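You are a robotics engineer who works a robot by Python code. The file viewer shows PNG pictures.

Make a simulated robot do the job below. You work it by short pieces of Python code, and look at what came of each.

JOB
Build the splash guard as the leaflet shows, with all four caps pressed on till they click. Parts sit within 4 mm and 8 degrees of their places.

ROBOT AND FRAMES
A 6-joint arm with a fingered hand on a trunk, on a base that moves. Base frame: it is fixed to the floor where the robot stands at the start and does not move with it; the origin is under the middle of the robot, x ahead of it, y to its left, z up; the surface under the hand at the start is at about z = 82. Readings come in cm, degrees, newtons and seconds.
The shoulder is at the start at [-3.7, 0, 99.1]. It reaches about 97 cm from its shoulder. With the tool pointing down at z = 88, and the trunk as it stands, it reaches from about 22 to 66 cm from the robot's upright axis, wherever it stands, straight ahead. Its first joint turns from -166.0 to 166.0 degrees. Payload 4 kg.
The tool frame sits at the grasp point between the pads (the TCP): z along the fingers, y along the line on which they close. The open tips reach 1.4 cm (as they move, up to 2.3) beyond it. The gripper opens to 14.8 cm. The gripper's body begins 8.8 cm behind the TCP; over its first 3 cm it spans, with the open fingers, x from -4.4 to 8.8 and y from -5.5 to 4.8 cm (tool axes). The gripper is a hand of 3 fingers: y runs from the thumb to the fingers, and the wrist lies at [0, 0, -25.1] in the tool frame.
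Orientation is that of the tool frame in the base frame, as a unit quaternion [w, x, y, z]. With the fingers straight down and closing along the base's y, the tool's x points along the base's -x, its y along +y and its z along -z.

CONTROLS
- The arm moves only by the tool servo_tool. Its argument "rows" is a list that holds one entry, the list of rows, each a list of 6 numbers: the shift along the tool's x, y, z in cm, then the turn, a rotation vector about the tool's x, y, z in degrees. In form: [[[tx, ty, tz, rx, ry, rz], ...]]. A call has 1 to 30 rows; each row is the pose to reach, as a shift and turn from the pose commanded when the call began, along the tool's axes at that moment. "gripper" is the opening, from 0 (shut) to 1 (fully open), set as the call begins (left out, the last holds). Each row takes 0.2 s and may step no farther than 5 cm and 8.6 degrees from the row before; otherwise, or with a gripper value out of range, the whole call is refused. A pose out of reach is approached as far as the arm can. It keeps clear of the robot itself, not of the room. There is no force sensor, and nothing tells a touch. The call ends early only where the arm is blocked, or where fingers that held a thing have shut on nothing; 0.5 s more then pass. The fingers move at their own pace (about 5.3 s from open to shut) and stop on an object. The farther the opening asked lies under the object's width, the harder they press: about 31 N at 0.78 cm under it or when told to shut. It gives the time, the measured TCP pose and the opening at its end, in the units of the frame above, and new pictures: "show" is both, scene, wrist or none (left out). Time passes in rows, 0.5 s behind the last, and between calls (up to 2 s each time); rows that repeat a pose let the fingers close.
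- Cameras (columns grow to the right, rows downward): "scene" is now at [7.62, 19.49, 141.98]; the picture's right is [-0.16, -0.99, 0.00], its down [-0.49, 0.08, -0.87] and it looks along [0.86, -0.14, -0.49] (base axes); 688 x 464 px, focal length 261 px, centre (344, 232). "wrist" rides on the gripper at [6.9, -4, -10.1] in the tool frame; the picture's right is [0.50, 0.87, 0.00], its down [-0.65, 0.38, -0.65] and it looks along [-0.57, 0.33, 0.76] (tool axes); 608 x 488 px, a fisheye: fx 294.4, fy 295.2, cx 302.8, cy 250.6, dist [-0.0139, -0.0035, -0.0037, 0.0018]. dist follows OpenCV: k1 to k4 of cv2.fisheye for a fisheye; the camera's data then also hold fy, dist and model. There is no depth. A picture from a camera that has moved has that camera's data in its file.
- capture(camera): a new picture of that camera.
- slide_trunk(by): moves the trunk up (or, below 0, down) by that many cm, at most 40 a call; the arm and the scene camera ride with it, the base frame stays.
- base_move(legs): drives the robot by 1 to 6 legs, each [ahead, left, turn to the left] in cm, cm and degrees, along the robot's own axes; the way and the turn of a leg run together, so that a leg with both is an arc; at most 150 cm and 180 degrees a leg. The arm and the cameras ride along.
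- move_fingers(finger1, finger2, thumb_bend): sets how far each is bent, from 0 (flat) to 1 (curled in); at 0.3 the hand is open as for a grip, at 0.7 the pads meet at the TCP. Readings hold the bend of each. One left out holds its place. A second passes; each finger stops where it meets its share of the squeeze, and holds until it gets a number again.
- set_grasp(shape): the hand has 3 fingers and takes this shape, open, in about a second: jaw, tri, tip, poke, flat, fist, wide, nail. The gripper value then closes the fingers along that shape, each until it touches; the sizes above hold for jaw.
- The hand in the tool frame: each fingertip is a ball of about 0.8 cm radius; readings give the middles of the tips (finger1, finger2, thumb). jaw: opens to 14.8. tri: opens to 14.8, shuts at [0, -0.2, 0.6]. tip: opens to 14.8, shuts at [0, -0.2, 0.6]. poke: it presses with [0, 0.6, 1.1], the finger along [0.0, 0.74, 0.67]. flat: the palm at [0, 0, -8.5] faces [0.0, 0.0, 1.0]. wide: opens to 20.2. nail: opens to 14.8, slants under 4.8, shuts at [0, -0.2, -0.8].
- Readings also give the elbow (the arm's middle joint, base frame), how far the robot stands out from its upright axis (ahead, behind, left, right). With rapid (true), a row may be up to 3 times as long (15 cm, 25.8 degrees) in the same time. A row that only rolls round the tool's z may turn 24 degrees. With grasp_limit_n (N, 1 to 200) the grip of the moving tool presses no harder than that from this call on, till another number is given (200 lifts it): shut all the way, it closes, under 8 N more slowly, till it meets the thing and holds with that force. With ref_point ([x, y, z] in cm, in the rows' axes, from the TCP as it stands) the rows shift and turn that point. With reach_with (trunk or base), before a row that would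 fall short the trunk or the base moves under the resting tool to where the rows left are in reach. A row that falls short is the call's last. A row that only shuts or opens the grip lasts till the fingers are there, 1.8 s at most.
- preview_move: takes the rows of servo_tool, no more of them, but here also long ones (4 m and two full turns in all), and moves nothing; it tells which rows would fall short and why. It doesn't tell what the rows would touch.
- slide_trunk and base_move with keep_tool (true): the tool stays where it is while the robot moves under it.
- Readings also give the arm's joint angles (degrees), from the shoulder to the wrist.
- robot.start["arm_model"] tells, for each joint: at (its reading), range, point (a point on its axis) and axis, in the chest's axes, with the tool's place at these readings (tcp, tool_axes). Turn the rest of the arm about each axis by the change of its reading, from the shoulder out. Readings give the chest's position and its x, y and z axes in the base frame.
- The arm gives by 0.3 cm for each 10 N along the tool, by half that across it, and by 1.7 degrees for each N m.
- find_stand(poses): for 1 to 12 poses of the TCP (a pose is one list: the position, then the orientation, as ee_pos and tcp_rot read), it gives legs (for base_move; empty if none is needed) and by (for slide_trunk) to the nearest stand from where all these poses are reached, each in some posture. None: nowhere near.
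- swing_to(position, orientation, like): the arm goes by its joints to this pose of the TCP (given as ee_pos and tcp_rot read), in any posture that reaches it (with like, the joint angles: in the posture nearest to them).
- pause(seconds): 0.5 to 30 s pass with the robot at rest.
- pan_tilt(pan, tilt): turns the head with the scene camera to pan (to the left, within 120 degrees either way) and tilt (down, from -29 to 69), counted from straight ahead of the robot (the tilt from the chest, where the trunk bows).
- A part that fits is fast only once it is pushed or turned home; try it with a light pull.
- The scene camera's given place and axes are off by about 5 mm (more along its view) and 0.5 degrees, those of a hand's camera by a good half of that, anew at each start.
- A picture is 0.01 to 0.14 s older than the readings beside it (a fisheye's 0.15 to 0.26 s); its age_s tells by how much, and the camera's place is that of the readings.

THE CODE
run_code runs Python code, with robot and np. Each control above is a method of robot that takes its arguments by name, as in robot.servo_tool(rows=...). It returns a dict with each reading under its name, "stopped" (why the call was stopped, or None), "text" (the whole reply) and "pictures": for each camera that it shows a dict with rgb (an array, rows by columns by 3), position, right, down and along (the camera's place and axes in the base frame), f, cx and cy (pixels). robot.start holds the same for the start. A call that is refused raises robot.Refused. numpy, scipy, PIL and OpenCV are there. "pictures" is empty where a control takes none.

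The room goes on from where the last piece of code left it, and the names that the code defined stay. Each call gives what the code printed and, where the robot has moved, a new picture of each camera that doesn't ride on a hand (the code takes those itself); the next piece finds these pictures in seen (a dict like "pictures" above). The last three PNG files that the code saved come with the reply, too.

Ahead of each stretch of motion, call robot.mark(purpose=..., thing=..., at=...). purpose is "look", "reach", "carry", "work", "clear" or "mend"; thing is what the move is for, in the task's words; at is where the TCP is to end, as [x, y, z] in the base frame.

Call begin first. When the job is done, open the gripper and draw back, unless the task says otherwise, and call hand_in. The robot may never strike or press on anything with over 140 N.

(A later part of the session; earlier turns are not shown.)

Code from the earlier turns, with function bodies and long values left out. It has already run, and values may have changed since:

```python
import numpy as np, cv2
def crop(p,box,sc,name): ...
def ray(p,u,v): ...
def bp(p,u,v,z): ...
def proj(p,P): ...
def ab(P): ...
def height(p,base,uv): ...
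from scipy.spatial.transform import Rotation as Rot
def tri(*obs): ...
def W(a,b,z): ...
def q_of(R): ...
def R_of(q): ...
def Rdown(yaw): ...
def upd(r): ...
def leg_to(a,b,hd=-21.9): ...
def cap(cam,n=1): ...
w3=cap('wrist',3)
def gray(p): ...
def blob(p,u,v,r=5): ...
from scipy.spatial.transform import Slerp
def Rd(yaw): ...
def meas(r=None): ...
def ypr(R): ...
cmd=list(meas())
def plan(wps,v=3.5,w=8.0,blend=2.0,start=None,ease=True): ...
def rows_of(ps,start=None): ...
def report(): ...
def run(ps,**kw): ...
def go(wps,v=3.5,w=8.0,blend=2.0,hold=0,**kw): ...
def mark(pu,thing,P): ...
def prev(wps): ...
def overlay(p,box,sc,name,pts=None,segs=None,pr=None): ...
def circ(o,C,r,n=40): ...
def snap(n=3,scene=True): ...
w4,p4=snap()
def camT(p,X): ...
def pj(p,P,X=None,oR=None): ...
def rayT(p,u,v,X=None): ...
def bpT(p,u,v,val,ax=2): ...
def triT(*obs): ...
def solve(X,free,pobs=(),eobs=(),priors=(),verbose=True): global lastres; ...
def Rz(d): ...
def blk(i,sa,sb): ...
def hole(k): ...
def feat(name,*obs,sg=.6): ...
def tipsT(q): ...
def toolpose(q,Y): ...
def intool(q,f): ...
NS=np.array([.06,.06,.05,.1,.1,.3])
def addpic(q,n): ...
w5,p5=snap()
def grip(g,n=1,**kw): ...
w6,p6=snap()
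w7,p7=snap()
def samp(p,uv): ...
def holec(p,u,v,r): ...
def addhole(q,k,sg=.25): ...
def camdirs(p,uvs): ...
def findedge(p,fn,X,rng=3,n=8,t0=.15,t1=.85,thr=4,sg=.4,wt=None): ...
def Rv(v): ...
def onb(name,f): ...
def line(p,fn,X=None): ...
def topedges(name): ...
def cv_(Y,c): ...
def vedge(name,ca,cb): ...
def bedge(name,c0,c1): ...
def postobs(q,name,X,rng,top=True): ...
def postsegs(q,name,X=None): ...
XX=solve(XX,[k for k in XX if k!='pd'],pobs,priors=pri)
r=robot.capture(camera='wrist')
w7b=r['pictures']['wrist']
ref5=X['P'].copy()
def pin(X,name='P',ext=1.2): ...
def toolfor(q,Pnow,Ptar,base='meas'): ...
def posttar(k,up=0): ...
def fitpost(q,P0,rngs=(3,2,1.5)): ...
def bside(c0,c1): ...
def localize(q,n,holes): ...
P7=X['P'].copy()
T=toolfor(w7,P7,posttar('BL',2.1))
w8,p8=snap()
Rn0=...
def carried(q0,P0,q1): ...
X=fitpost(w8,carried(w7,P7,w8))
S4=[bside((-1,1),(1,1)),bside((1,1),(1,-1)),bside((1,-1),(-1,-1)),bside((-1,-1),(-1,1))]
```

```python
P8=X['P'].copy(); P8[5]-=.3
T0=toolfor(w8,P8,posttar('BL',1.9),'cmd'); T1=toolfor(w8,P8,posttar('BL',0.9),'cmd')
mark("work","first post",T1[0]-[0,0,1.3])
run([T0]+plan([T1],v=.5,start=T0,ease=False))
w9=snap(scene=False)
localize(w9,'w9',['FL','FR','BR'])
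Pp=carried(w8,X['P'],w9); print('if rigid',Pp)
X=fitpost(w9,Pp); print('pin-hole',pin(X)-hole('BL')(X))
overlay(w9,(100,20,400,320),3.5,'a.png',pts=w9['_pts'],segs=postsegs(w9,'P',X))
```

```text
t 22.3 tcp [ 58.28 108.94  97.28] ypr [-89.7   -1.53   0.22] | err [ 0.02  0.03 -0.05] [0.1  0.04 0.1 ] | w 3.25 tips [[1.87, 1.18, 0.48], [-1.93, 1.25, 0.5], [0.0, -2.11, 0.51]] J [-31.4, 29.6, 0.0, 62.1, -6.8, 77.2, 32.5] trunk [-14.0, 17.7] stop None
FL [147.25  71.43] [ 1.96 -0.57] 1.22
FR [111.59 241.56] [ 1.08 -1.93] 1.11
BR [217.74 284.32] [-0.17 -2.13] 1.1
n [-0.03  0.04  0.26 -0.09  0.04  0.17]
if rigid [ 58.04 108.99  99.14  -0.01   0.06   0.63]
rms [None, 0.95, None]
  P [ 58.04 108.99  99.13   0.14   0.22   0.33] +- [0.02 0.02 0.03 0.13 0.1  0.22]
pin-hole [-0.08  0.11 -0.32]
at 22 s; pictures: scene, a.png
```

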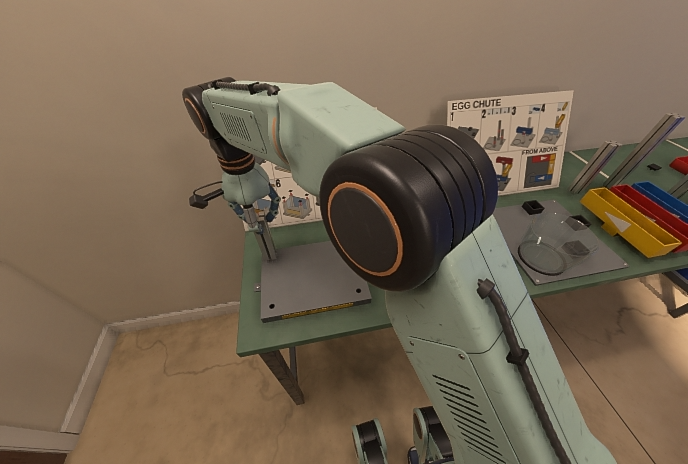

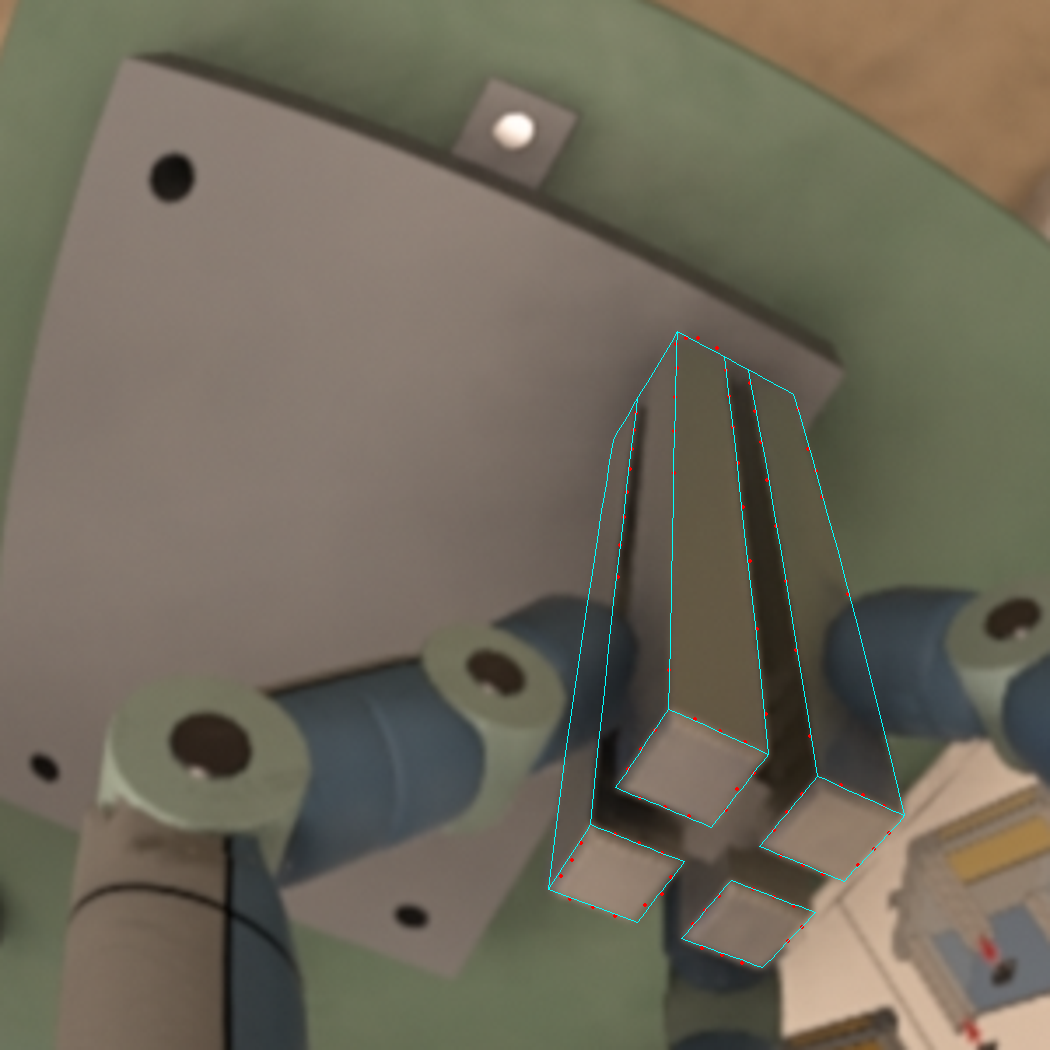

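```python
NS=np.array([.07,.07,.15,.1,.1,.3])
P9=X['P'].copy(); seat=(T1[0]-[0,0,.9],T1[1])
def dz(T,d): return (T[0]+[0,0,d],T[1])
run([dz(seat,d) for d in(.4,0,-.3,-.6)])
w10=snap(scene=False); localize(w10,'w10',['FL','FR','BR'])
Pp=carried(w9,P9,w10); print('if rigid',Pp); Pp[2]=max(Pp[2],98.25)
X=fitpost(w10,Pp); P10=X['P'].copy()
overlay(w10,(100,20,400,320),3.5,'a.png',pts=w10['_pts'],segs=postsegs(w10,'P',X))
run([dz(seat,d) for d in(0,.45)])
w11=snap(scene=False); localize(w11,'w11',['FL','FR','BR'])
Pp=carried(w9,P9,w11); print('if rigid',Pp)
X=fitpost(w11,Pp,(5,3,2,1.5))
overlay(w11,(100,20,400,320),3.5,'b.png',pts=w11['_pts'],segs=postsegs(w11,'P',X))
```

```text
t 23.3 tcp [ 58.11 108.95  96.45] ypr [-89.7   -1.81   0.44] | err [-0.15  0.04  0.62] [ 0.11 -0.25  0.32] | w 3.3 tips [[1.86, 1.21, 0.52], [-1.93, 1.25, 0.5], [0.07, -2.06, 0.36]] J [-31.2, 29.8, 0.0, 63.1, -6.8, 75.7, 32.6] trunk [-14.0, 17.7] stop None
FL [140.54  72.27] [2.06 0.32] 1.23
FR [106.62 245.86] [ 1.53 -0.41] 1.12
BR [214.51 289.11] [ 0.82 -0.52] 1.11
n [-0.08  0.02  0.17  0.02  0.08 -0.01]
if rigid [ 58.12 108.94  98.23   0.44   0.03   0.27]
rms [None, 0.8, None]
  P [ 58.1  108.98  98.35   0.08   0.09   0.57] +- [0.01 0.02 0.03 0.08 0.07 0.2 ]
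t 24.1 tcp [ 58.22 108.95  96.81] ypr [-89.7   -1.43   0.28] | err [-0.05  0.04 -0.07] [0.1  0.14 0.16] | w 3.27 tips [[1.86, 1.21, 0.52], [-1.93, 1.25, 0.5], [-0.03, -2.12, 0.41]] J [-31.3, 29.7, 0.0, 62.6, -6.8, 76.5, 32.5] trunk [-14.0, 17.7] stop None
FL [143.3   71.14] [0.99 0.86] 1.23
FR [108.2  243.26] [1.09 0.25] 1.12
BR [215.16 286.89] [ 0.7  -0.03] 1.13
n [-0.04  0.04  0.1   0.02  0.04 -0.1 ]
if rigid [ 58.18 108.96  98.46   0.33   0.31   0.28]
rms [None, 0.86, None]
  P [ 58.24 108.98  98.49  -0.11   0.66   0.07] +- [0.01 0.02 0.02 0.09 0.08 0.2 ]
at 24 s; pictures: scene, a.png, b.png
```

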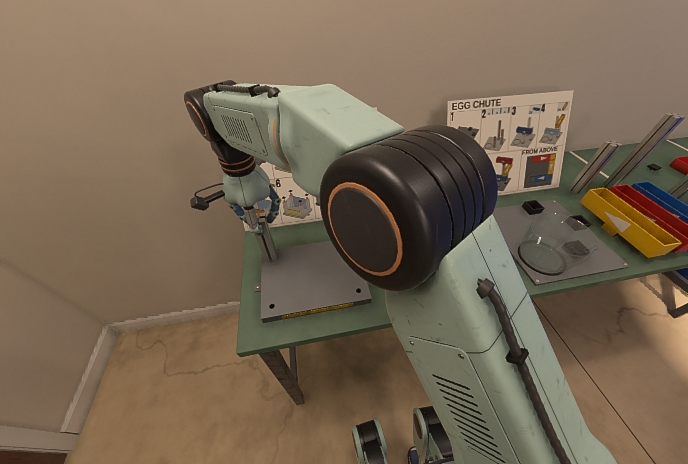

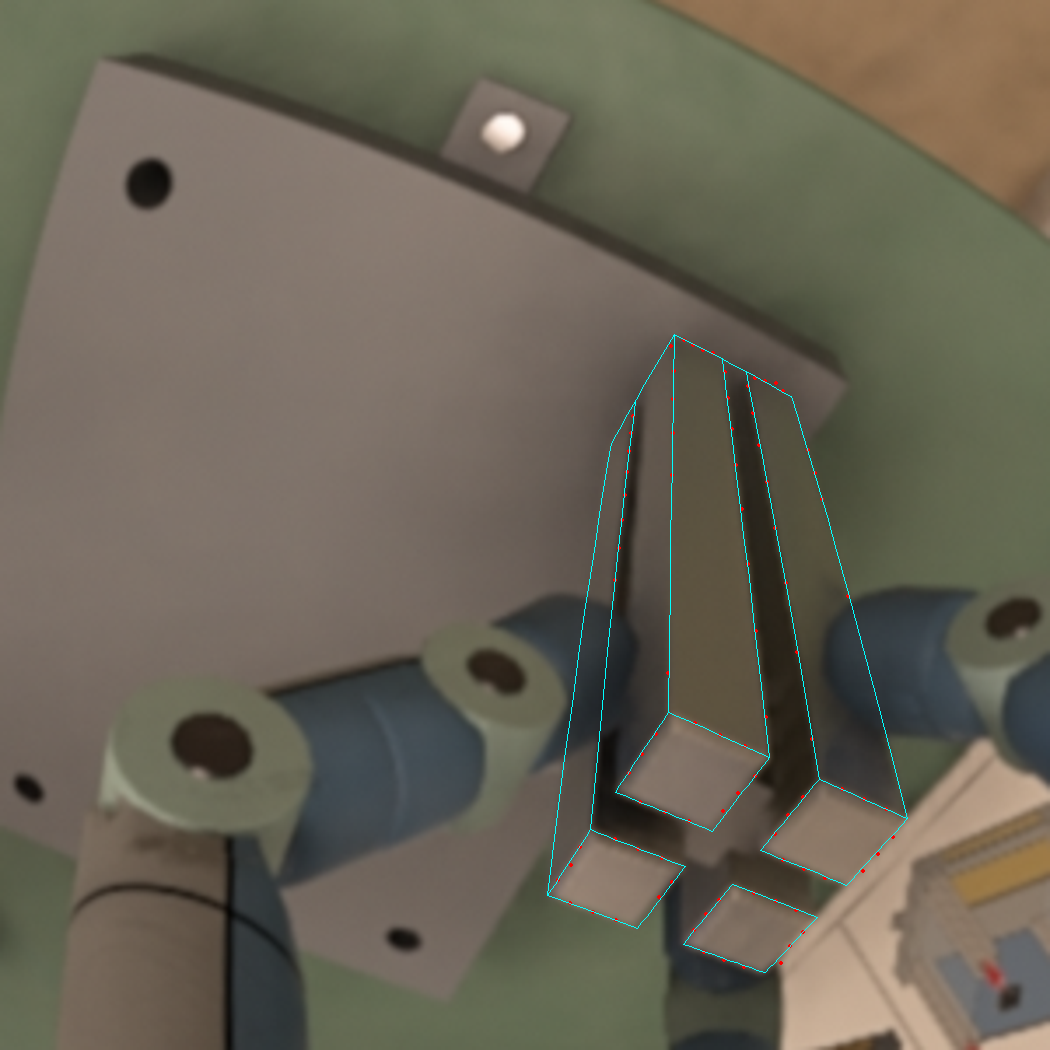

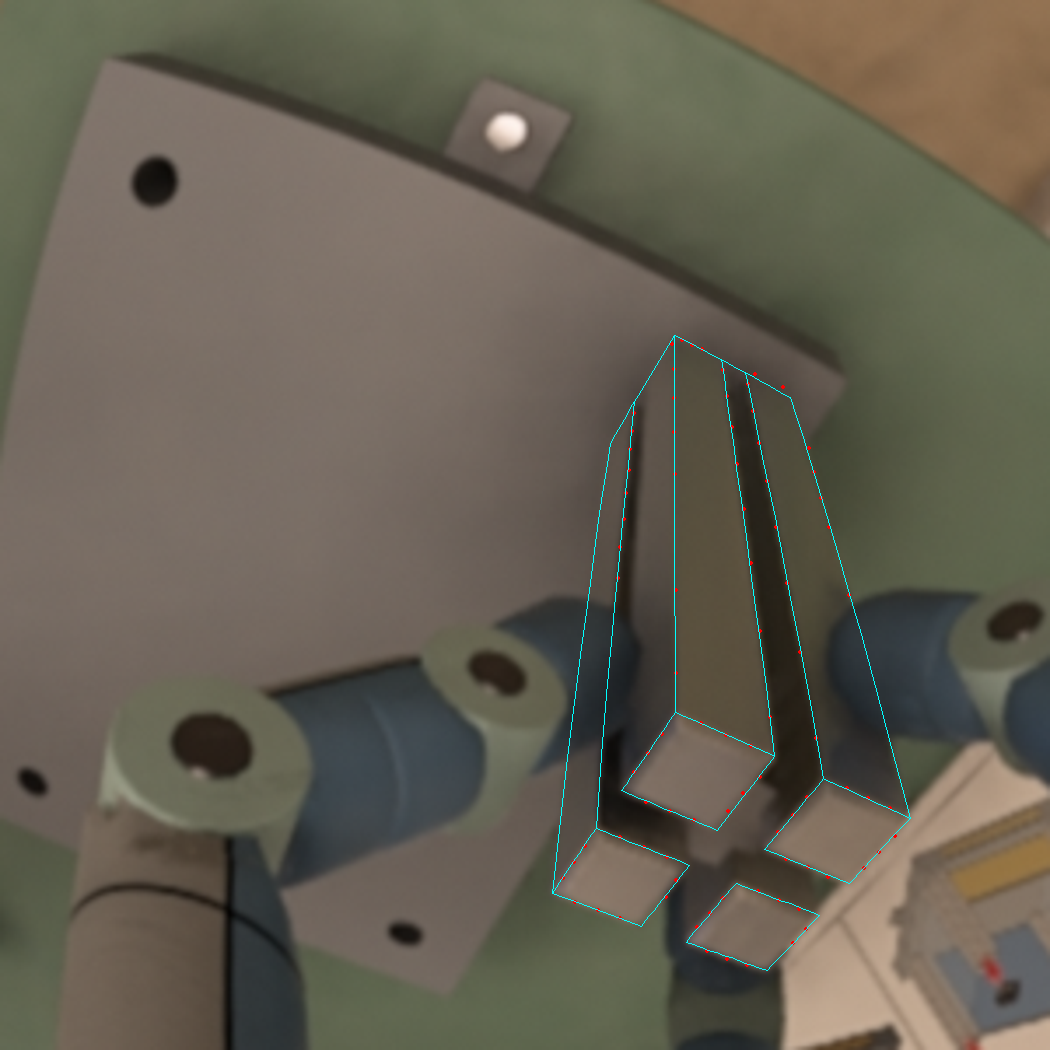

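```python
cnt=[11]
def look(qprev,Pprev,holes,zmin=None,rngs=(4,2,1.5),name='a.png'):
    cnt[0]+=1; q=snap(scene=False); localize(q,'w%d'%cnt[0],holes)
    Pp=carried(qprev,Pprev,q); print('if rigid',Pp)
    if zmin: Pp[2]=max(Pp[2],zmin)
    X=fitpost(q,Pp,rngs)
    overlay(q,(100,20,500,320),3,name,pts=q['_pts'],segs=postsegs(q,'P',X)+[line(q,f) for f in S4])
    return q,X['P'].copy()
P11=X['P'].copy()
run([dz(seat,.9)])
q,Pq=look(w11,P11,['FL','FR','BR'])
```

```text
t 24.7 tcp [ 58.22 108.96  97.24] ypr [-89.7   -1.69   0.25] | err [-0.04  0.05 -0.09] [ 0.1  -0.12  0.13] | w 3.28 tips [[1.86, 1.21, 0.52], [-1.93, 1.25, 0.5], [-0.03, -2.12, 0.41]] J [-31.3, 29.6, 0.0, 62.0, -6.8, 77.2, 32.5] trunk [-14.0, 17.7] stop None
FL [146.84  71.12] [-1.19  0.52] 1.25
FR [110.99 240.61] [-0.6   1.36] 1.12
BR [216.66 283.36] [-0.43  1.61] 1.14
n [ 0.    0.   -0.21  0.03  0.02 -0.01]
if rigid [ 58.22 109.01  98.84  -0.09   0.52   0.05]
rms [None, 1.05, None]
  P [ 58.21 109.01  98.83   0.75   1.1    0.14] +- [0.02 0.02 0.03 0.09 0.09 0.22]
at 25 s; pictures: scene, a.png
```

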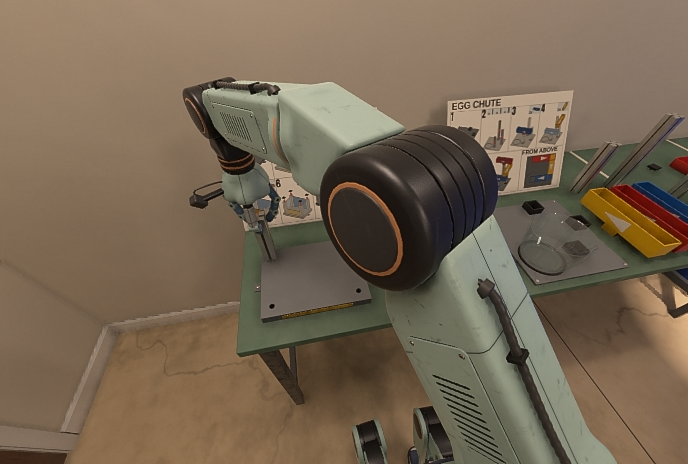

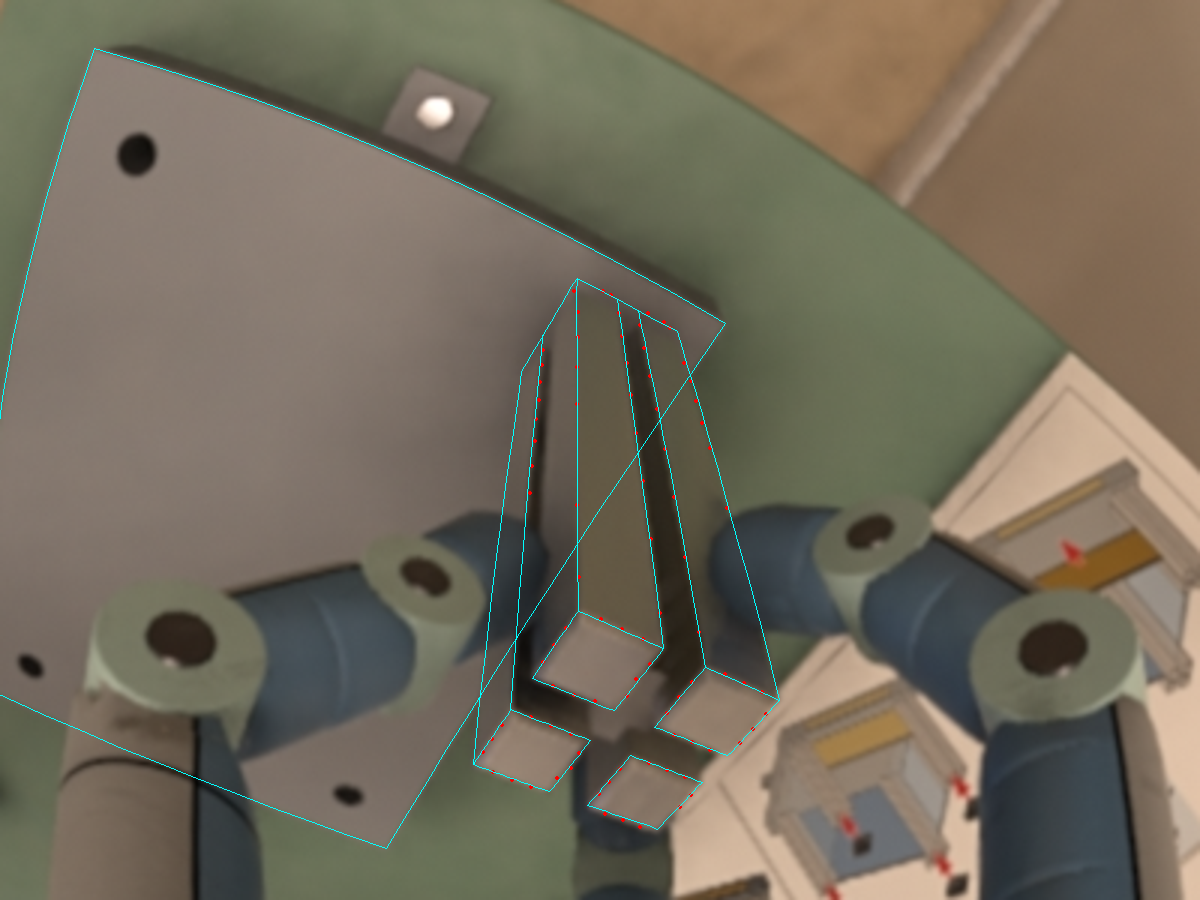

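```python
q,Pq=look(w11,P11,['FL','FR','BR'])
seat=(seat[0]+[-.04,-.03,0],seat[1])
run([dz(seat,d) for d in(.3,-.2,-.6,-1.,-1.35,-1.35)],grasp_limit_n=31)
q2,Pq2=look(q,Pq,['FL','FR','BR'],zmin=98.3)
run([dz(seat,d) for d in(-.4,.5,.5)])
q3,Pq3=look(q2,Pq2,['FL','FR','BR'],name='b.png')
```

```text
FL [146.84  71.12] [-1.2   0.52] 1.25
FR [110.99 240.61] [-0.6   1.35] 1.13
BR [216.66 283.36] [-0.43  1.61] 1.14
n [ 0.    0.   -0.21  0.03  0.02 -0.01]
if rigid [ 58.22 109.01  98.84  -0.09   0.52   0.05]
rms [None, 0.92, None]
  P [ 58.22 109.01  98.84  -0.24   0.46   0.21] +- [0.01 0.02 0.02 0.09 0.08 0.2 ]
t 26.1 tcp [ 57.95 108.87  95.85] ypr [-89.7   -1.91   0.37] | err [-0.27 -0.    0.77] [ 0.1  -0.34  0.25] | w 3.3 tips [[1.88, 0.45, 0.32], [-1.96, 0.52, 0.29], [0.02, -1.32, -0.17]] J [-31.2, 29.5, 0.0, 64.6, -6.8, 74.4, 32.7] trunk [-14.0, 17.7] stop None
FL [142.98  72.59] [-1.59  1.45] 1.23
FR [108.09 248.85] [-0.6   0.41] 1.13
BR [217.66 292.77] [-1.39  0.01] 1.11
n [ 0.08  0.15  0.06  0.03 -0.07  0.01]
if rigid [ 57.96 108.91  97.64  -0.16   0.33   0.25]
rms [None, 1.33, None]
  P [ 57.97 109.04  98.45  -0.55   2.05   0.7 ] +- [0.03 0.04 0.04 0.12 0.13 0.38]
t 26.9 tcp [ 58.06 108.9   96.05] ypr [-89.7   -0.99   0.03] | err [-0.16  0.02 -0.88] [ 0.1   0.58 -0.09] | w 3.01 tips [[1.89, 0.43, 0.47], [-1.85, 0.46, 0.37], [0.02, -1.42, 0.13]] J [-31.2, 29.6, 0.0, 63.6, -6.6, 76.0, 32.5] trunk [-14.0, 17.7] stop None
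FL [144.35  72.26] [0.04 0.8 ] 1.23
FR [109.15 246.12] [0.31 0.96] 1.13
BR [217.23 290.73] [0.28 0.67] 1.12
n [-0.03  0.02 -0.03  0.04  0.01 -0.08]
if rigid [ 58.04 109.06  98.58  -0.82   2.73   0.71]
rms [None, 1.39, None]
  P [ 58.01 109.06  98.5   -0.46   2.34   1.54] +- [0.03 0.04 0.04 0.13 0.15 0.38]
at 27 s; pictures: scene, a.png, b.png
```

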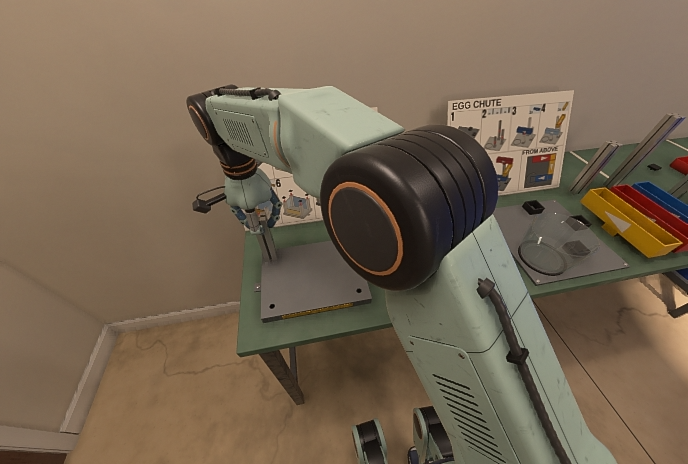

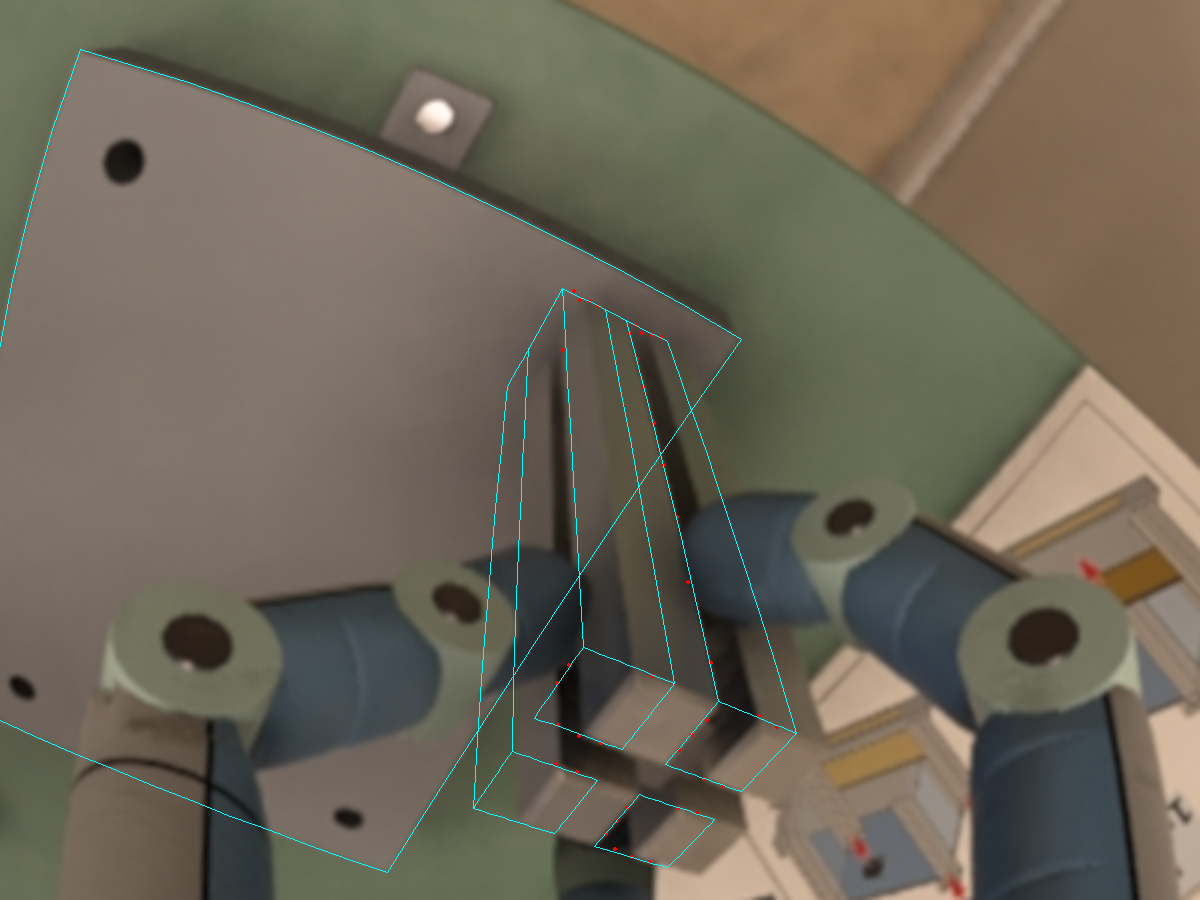

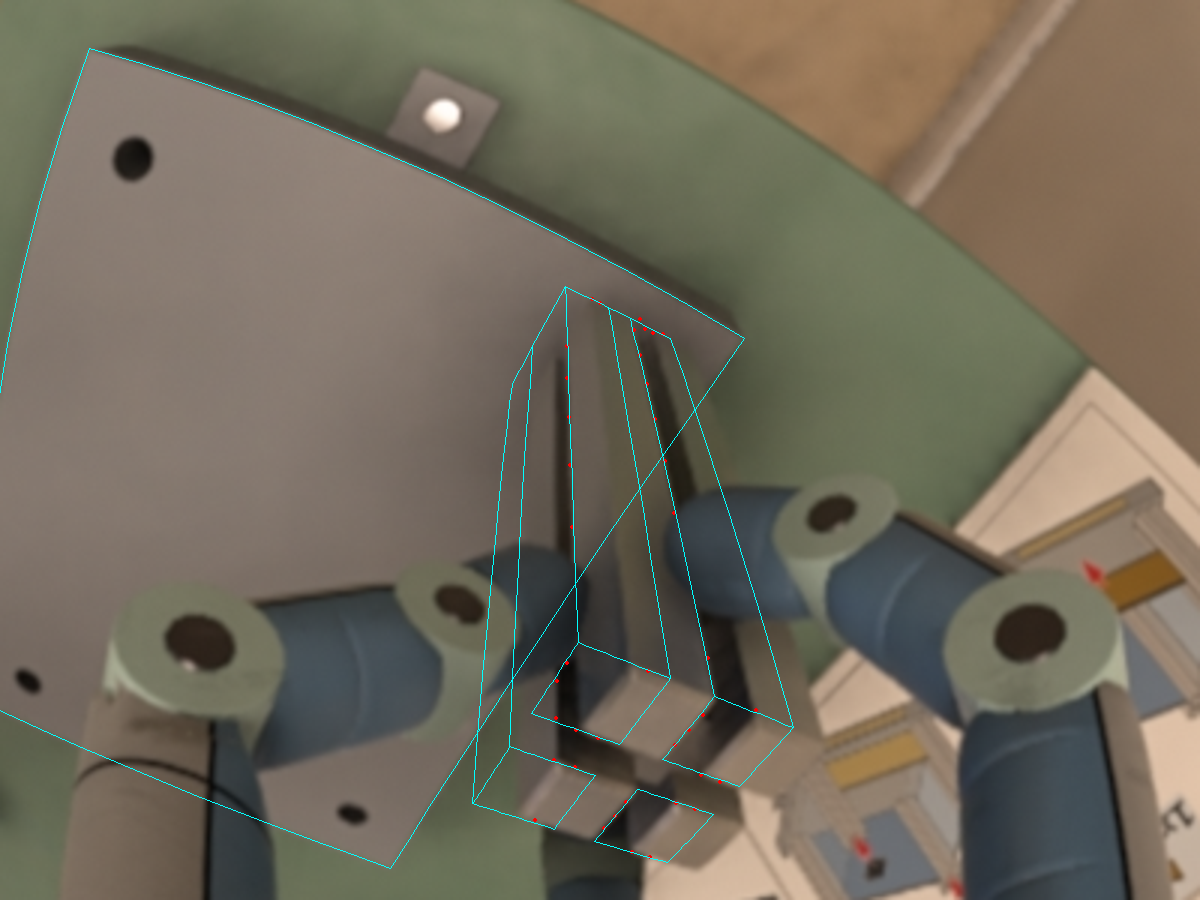

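```python
def initpost(q,P0,pts):
    X=dict(XX); X['P']=np.array(P0,float)
    po=[(q,onb('P',lambda Y,c=c:c),np.array(uv,float),1.) for c,uv in pts]
    return solve(X,['P'],po,priors=[lambda Y:(Y['P']-P0)/np.array([1,1,1,4,4,6])],verbose=False)['P']
f3=lambda x,y:(100+x/3,20+y/3)
Pi=initpost(q3,Pq3,[((-1.5,1.5,0),f3(633,668)),((1.5,1.5,0),f3(826,752)),((1.5,-1.5,0),f3(696,868)),((-1.5,-1.5,0),f3(519,812)),((-1.5,1.5,-13.9),f3(588,292)),((.31,-1.5,0),f3(632,848))])
print(Pi); X=fitpost(q3,Pi); Pq3=X['P'].copy(); print(pin(X,'P',0)-hole('BL')(X))
overlay(q3,(230,90,410,330),4.5,'a.png',pts=q3['_pts'],segs=postsegs(q3,'P',X))
```

```text
[ 58.83 108.78  98.16   0.75   3.43  -0.44]
rms [None, 1.01, None]
  P [ 58.69 108.97  98.37  -0.08   2.5    0.82] +- [0.02 0.02 0.03 0.08 0.08 0.2 ]
[0.02 0.03 0.13]
at 27 s; pictures: a.png
```

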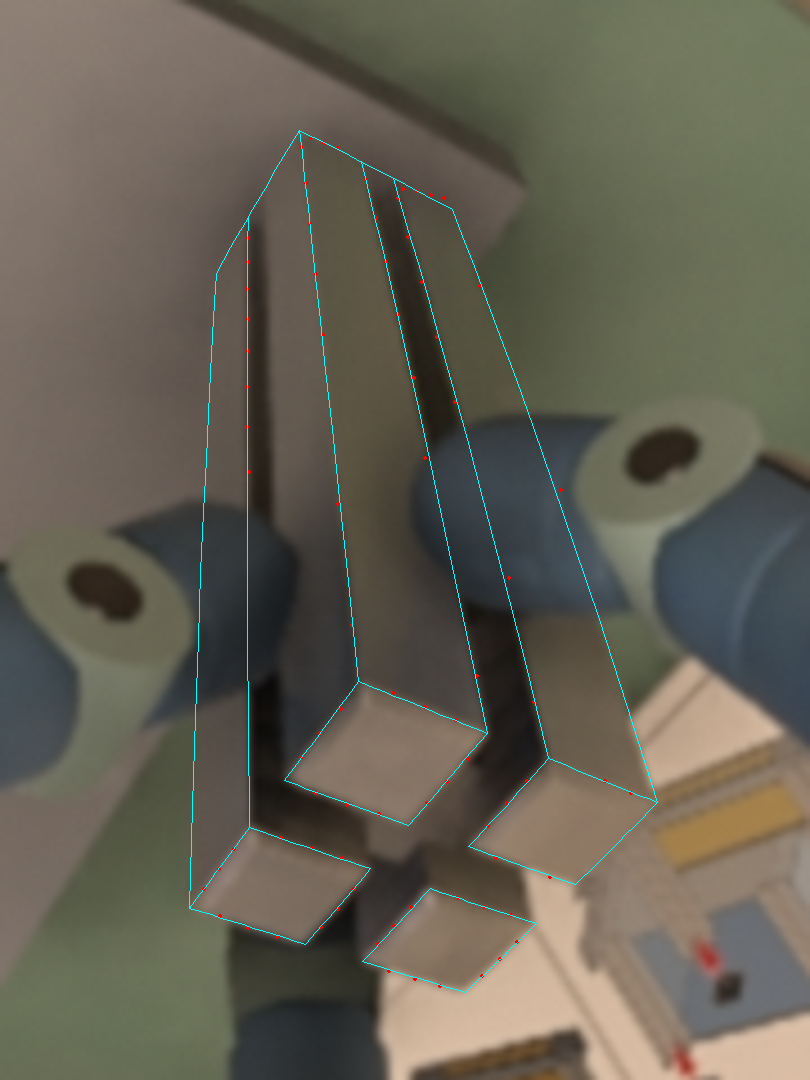

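```python
c0=cmd[0].copy(); R0=cmd[1]
mark("mend","first post",c0+[-.72,0,-.45])
run([(c0+[-.25,0,-.5],R0),(c0+[-.5,0,-.5],R0),(c0+[-.72,0,-.45],R0)])
Pg=Pq3.copy()
cnt[0]+=1; q4=snap(scene=False); localize(q4,'w%d'%cnt[0],['FL','FR','BR'])
Pp=carried(q3,Pq3,q4); print(Pp); Pp[4]=np.degrees((Pp[0]-58.08)/13.9)
X=fitpost(q4,Pp,(5,3,2,1.5)); Pq4=X['P'].copy()
overlay(q4,(230,90,410,330),4.5,'a.png',pts=q4['_pts'],segs=postsegs(q4,'P',X))
```

```text
t 27.9 tcp [ 57.44 108.97  96.52] ypr [-89.7   -1.78   0.18] | err [-0.06  0.09  0.04] [ 0.1  -0.21  0.06] | w 3.05 tips [[1.9, 0.52, 0.42], [-1.85, 0.46, 0.37], [0.04, -1.32, -0.04]] J [-31.6, 28.4, 0.0, 65.4, -7.0, 74.9, 33.1] trunk [-14.0, 17.7] stop None
FL [150.35  73.61] [-1.62  0.13] 1.23
FR [113.36 246.77] [-0.92 -0.2 ] 1.11
BR [221.67 290.13] [-1.64 -0.44] 1.1
n [ 0.1   0.07  0.04  0.01 -0.08  0.07]
[ 58.24 108.98  98.8    0.     1.87   0.88]
rms [None, 1.29, None]
  P [ 58.24 109.02  98.88   1.04   1.77   1.24] +- [0.02 0.02 0.03 0.09 0.1  0.23]
at 28 s; pictures: scene, a.png
```

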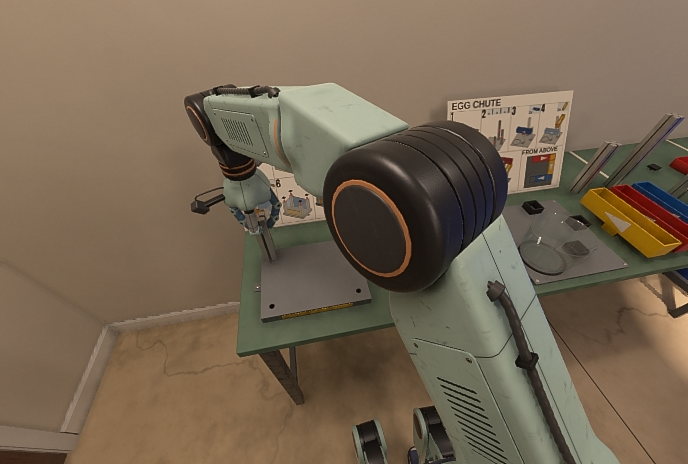

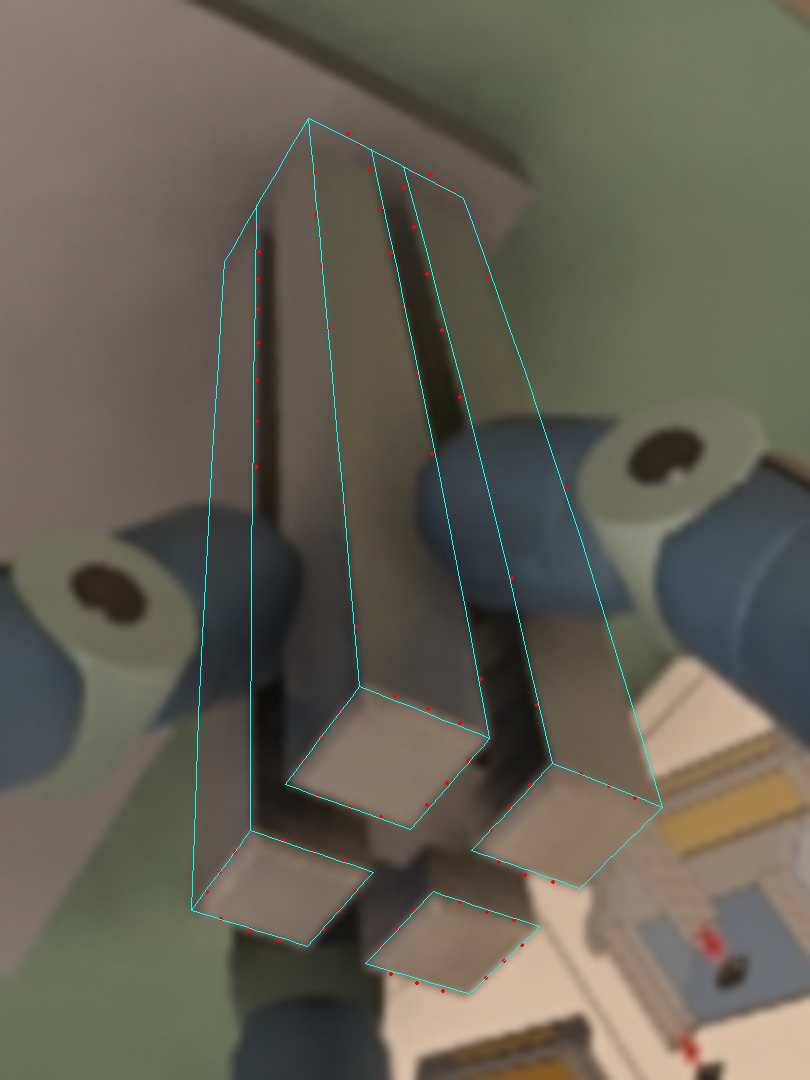

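```python
def postobs(q,name,X,rng,top=True):
    q['_pts']=[]; E=[findedge(q,f,X,rng,3,.25,.75,thr=8,sg=.6) for f in topedges(name)] if top else []
    for c,t0,wt in(((-2,2),.05,None),((-1,2),.05,1),((1,2),.05,-1),((2,2),.35,None),((-2,-1),.4,1)):
        E.append(findedge(q,vedge(name,*c),X,min(rng,3 if wt else 1.5),10,t0,.9,thr=3.5,sg=.4,wt=None if wt is None else -wt*np.ones(3)/1.73))
    if rng<=1.5:
        for c in(((-2,2),(-1,2)),((1,2),(2,2))): E.append(findedge(q,bedge(name,*c),X,rng,4,.2,.8,thr=4,sg=.4))
    return [e for e in E if e]
def fitpost(q,P0,rngs=(3,2,2,1.5)):
    X=dict(XX); X['P']=np.array(P0,float)
    for i,rng in enumerate(rngs): X=solve(X,['P'],eobs=postobs(q,'P',X,rng),verbose=i==len(rngs)-1)
    return X
fitpost(w5,ref5); Pq4=fitpost(q4,carried(q3,Pq3,q4))['P']
c0=cmd[0].copy(); R1=Rz(-.6)@cmd[1]
mark("work","first post",c0+[-.12,-.06,-.75])
run([(c0+[-.1,-.05,-.35],R1),(c0+[-.12,-.06,-.75],R1)])
c0=cmd[0].copy()
mark("clear","first post",(58.3,108,102))
grip(.37)
go([((c0[0]+.4,c0[1],100.5),-90),((58,108,102),-90)],v=2.5,blend=1)
cnt[0]+=1; q5,s5=snap(); localize(q5,'w%d'%cnt[0],['FL','FR','BR'])
X=fitpost(q5,posttar('BL',.07))
overlay(q5,(130,20,430,320),3.5,'a.png',pts=q5['_pts'],segs=postsegs(q5,'P',X))
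```

```text
rms [None, 1.01, None]
  P [51.24 78.63 98.15 -0.69 -1.4   0.67] +- [0.01 0.03 0.03 0.3  0.12 0.25]
rms [None, 0.49, None]
  P [ 58.26 108.97  98.83  -0.23   0.94   0.94] +- [0.02 0.02 0.03 0.11 0.11 0.22]
t 28.4 tcp [ 57.39 108.84  95.98] ypr [-90.11  -2.04   0.14] | err [0.   0.02 0.25] [ 0.29 -0.47  0.04] | w 3.05 tips [[1.9, 0.52, 0.42], [-1.85, 0.46, 0.37], [0.04, -1.32, -0.04]] J [-31.6, 28.2, 0.0, 66.6, -7.1, 73.6, 33.7] trunk [-14.0, 17.7] stop None
t 29.7 tcp [ 57.4  108.84  95.86] ypr [-90.21  -1.69   0.24] | err [0.01 0.03 0.13] [ 0.19 -0.12  0.14] | w 5.5 tips [[3.1, 1.76, 0.54], [-3.15, 1.85, 0.54], [0.03, -3.46, 0.57]] J [-31.6, 28.4, 0.0, 66.6, -7.0, 73.7, 33.7] trunk [-14.0, 17.7] stop None
t 30.9 tcp [ 57.86 107.9  101.98] ypr [-90.28  -0.35  -0.1 ] | err [-0.14 -0.1  -0.02] [-0.28 -0.35 -0.1 ] | w 5.56 tips [[3.1, 1.76, 0.54], [-3.15, 1.85, 0.54], [0.03, -3.46, 0.57]] J [-30.9, 28.6, 0.0, 55.9, -6.1, 85.3, 31.7] trunk [-14.0, 17.7] stop None
FL [179.35  56.2 ] [-1.81  3.01] 1.24
FR [133.8  212.38] [-0.41  0.08] 1.86
BR [231.87 253.89] [-0.6   2.55] 1.13
n [ 0.03  0.24 -0.1   0.07  0.02 -0.12]
rms [None, 0.77, None]
  P [ 58.14 108.85  98.36   1.24   1.16   0.3 ] +- [0.02 0.03 0.06 0.3  0.31 0.33]
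at 31 s; pictures: scene, a.png
```

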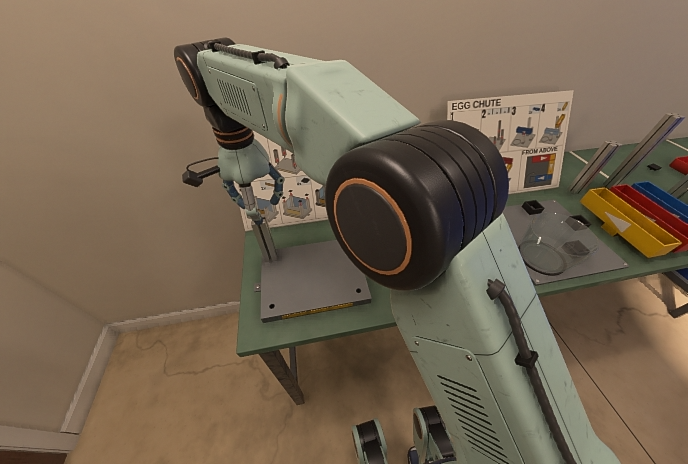

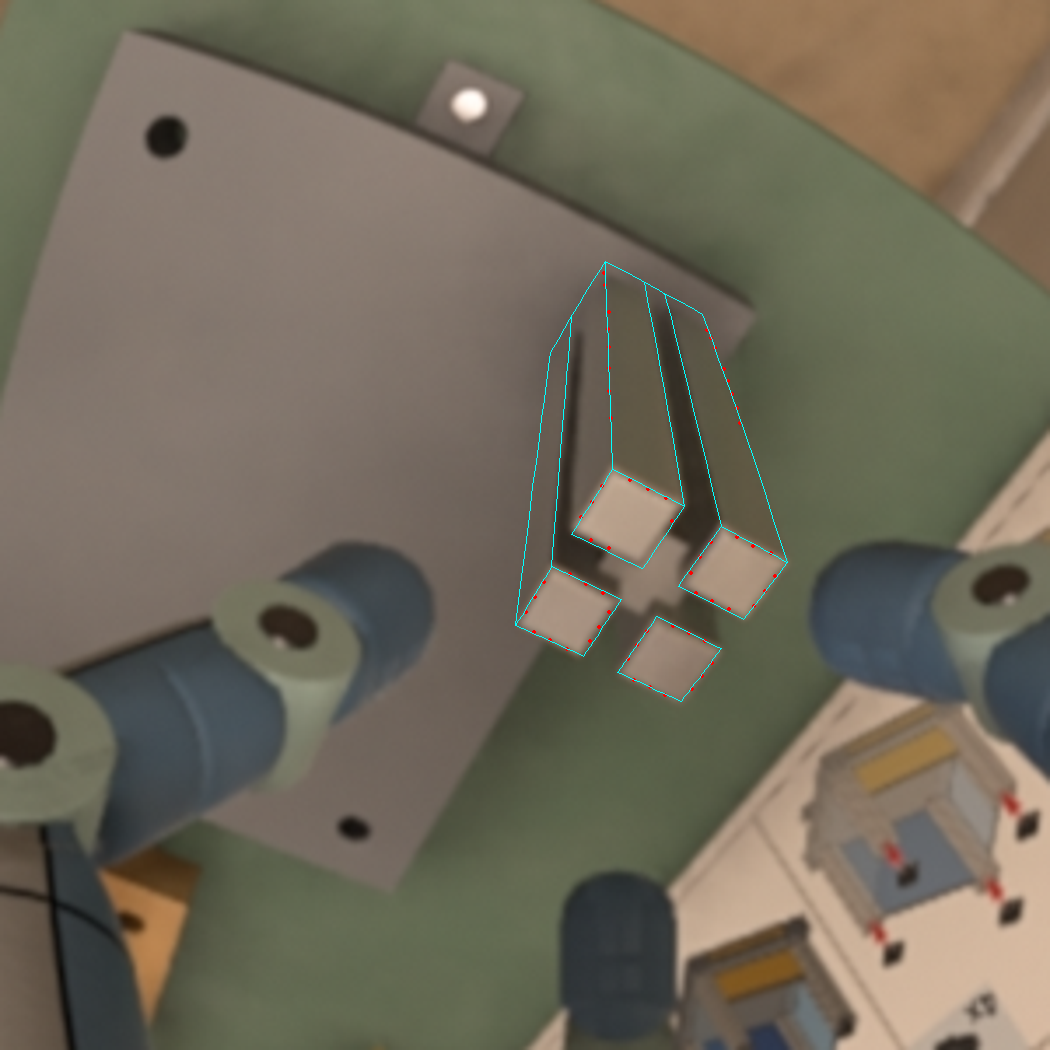

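```python
def postobs(q,name,X,rng,top=True):
    q['_pts']=[]; E=[findedge(q,f,X,rng,3,.25,.75,thr=8,sg=.6) for f in topedges(name)] if top else []
    for c,t0,wt in(((-2,2),.05,None),((-1,2),.05,1),((1,2),.05,-1),((2,2),.35,None),((-2,-1),.4,1)):
        if wt or rng<=1.5: E.append(findedge(q,vedge(name,*c),X,min(rng,4 if wt else 1.5),10,t0,.9,thr=3.5,sg=.4,wt=None if wt is None else wt*np.ones(3)/1.73))
    if rng<=1.5:
        for c in(((-2,2),(-1,2)),((1,2),(2,2))): E.append(findedge(q,bedge(name,*c),X,rng,4,.2,.8,thr=4,sg=.4))
    return [e for e in E if e]
fitpost(w5,ref5); fitpost(q5,posttar('BL',.07)); print(P7); fitpost(w7,P7); fitpost(q4,Pq4)
G=np.r_[XX['post2'][:2]+[.3,-.2],96.6]
mark("reach","second post",G)
go([((G[0],G[1],103),-89.8),(G,-89.8)],v=3.5,blend=2.2)
def rackpose(i): return np.r_[XX['post%d'%i][:2],XX['pz'][0],0,0,XX['post%d'%i][2]]
g2=snap(scene=False); X=fitpost(g2,rackpose(2),(6,4,2,2,1.5)); Pg2=X['P'].copy(); print(cmd[0]-Pg2[:3])
overlay(g2,(130,70,430,370),3.5,'a.png',pts=g2['_pts'],segs=postsegs(g2,'P',X))
```

```text
rms [None, 0.79, None]
  P [51.2  78.72 98.26 -0.05 -0.07  0.04] +- [0.01 0.02 0.03 0.08 0.07 0.19]
rms [None, 0.83, None]
  P [ 58.14 108.86  98.36   0.27   0.21   0.53] +- [0.02 0.02 0.05 0.1  0.09 0.24]
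[ 58.3  106.34 101.87  -0.13   1.47  -0.32]
rms [None, 0.7, None]
  P [ 58.3  106.34 101.87  -0.14   1.47  -0.31] +- [0.01 0.02 0.02 0.08 0.07 0.19]
rms [None, 0.63, None]
  P [ 58.28 108.96  98.81  -0.26   0.88   0.9 ] +- [0.02 0.02 0.02 0.09 0.08 0.19]
t 34.1 tcp [51.4  72.39 96.62] ypr [-89.54   0.16  -0.03] | err [-0.14  0.04  0.02] [ 0.26  0.16 -0.03] | w 5.56 tips [[3.1, 1.76, 0.54], [-3.15, 1.85, 0.54], [0.03, -3.46, 0.57]] J [9.5, 6.9, 0.0, 97.9, 2.0, 64.1, -10.0] trunk [-14.0, 17.7] stop None
rms [None, 0.9, None]
  P [51.32 72.41 97.78 -0.01  0.02  0.18] +- [0.01 0.02 0.03 0.1  0.08 0.19]
[ 0.22 -0.07 -1.18]
at 34 s; pictures: scene, a.png
```

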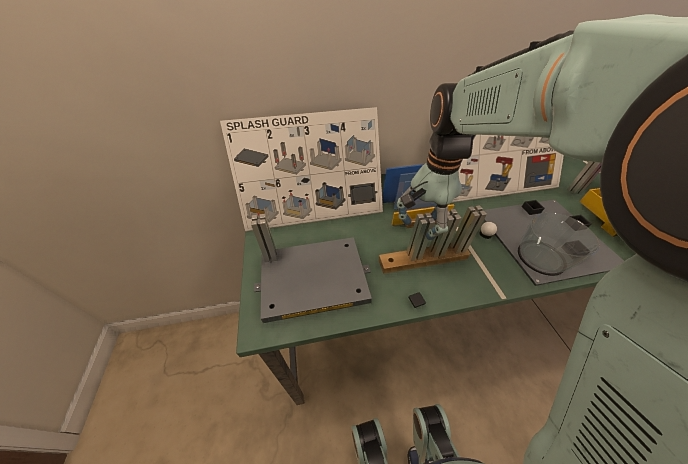

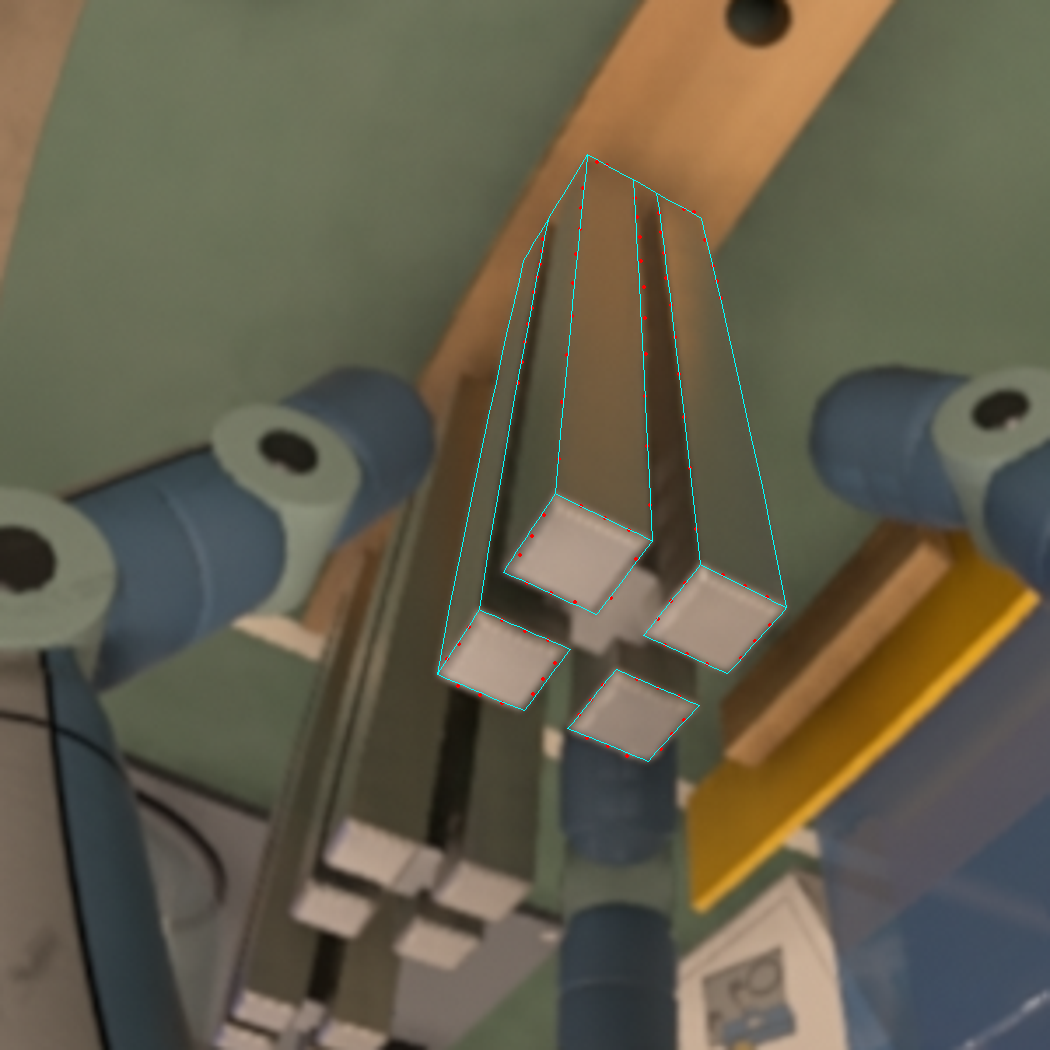

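```python
def go(wps,v=3.5,w=8.0,blend=2.0,hold=0,settle=True,**kw):
    ps=plan(wps,v,w,blend)
    if settle:
        a_=ps[-2] if len(ps)>1 else tuple(cmd); b_=ps[-1]; sl=Slerp([0,1],Rot.from_matrix([a_[1],b_[1]]))
        ps=ps[:-1]+[(a_[0]+t*(b_[0]-a_[0]),sl(t).as_matrix()) for t in(.8,.98,1)]
    return run(ps+[ps[-1]]*hold,**kw)
def localize(q,n,holes):
    q['id']=n; XX['n_'+n]=np.zeros(6); po=[]; msg=[]
    for k in holes:
        uv=pj(q,hole(k)(XX))[0]; d=np.linalg.norm(hole(k)(XX)-camT(q,XX)[0])
        try: c,ax=holec(q,*uv,.6*q['f']/d)
        except Exception: continue
        dm=max(ax)*d/q['f']; msg.append((k,np.round(c-uv,1).tolist(),round(float(dm),2)))
        if 1.0<dm<1.4 and 8<uv[1]: po.append((q,hole(k),c,.25))
    if po: XX['n_'+n]=solve(XX,['n_'+n],po,priors=[lambda Y:Y['n_'+n]/NS],verbose=False)['n_'+n]
    print(msg,'n',XX['n_'+n])
def look(qprev,Pprev,holes,zmin=None,rngs=(6,4,2,2,1.5),name='a.png'):
    cnt[0]+=1; q=snap(scene=False); localize(q,'w%d'%cnt[0],holes)
    Pp=carried(qprev,Pprev,q); print('if rigid',Pp)
    if zmin: Pp[2]=max(Pp[2],zmin)
    X=fitpost(q,Pp,rngs)
    overlay(q,(100,20,500,320),3,name,pts=q['_pts'],segs=postsegs(q,'P',X)+[line(q,f) for f in S4])
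    return q,X['P'].copy()
grip(0,grasp_limit_n=16)
H=hole('FL')(XX)
mark("carry","second post",(H[0]+.2,H[1],96.5))
go([((G[0],G[1],101.5),-89.8),((H[0]+.2,H[1]-2.7,99.6),-89.8)],v=3,blend=1.8)
h2,Ph2=look(w7,P7,['FL','FR','BR'])
```

```text
t 36.0 tcp [51.4  72.39 96.59] ypr [-89.54   0.16  -0.03] | err [-0.14  0.04 -0.01] [ 0.26  0.16 -0.03] | w 3.32 tips [[1.85, 0.94, 0.5], [-2.15, 1.12, 0.46], [0.01, -2.13, 0.48]] J [9.5, 6.9, 0.0, 97.9, 2.0, 64.0, -10.0] trunk [-14.0, 17.7] stop None
t 39.5 tcp [ 44.18 106.21  99.59] ypr [-89.54   0.13  -0.19] | err [-0.08  0.07 -0.01] [ 0.26  0.13 -0.19] | w 3.25 tips [[1.86, 1.1, 0.64], [-2.13, 1.27, 0.49], [-0.07, -2.18, 0.46]] J [-37.7, 8.6, 0.0, 93.1, -7.5, 69.5, 40.1] trunk [-14.0, 17.7] stop None
[('FL', [0.5, -2.1], 1.28), ('FR', [-0.4, -2.2], 1.67), ('BR', [0.7, -1.2], 1.09)] n [ 0.04 -0.13  0.02 -0.07 -0.03 -0.09]
if rigid [ 44.31 105.97 101.28  -0.43   1.36   0.14]
rms [None, 0.59, None]
  P [ 44.41 105.9  101.35  -0.23   1.74  -0.85] +- [0.01 0.02 0.03 0.1  0.08 0.18]
at 40 s; pictures: scene, a.png
```

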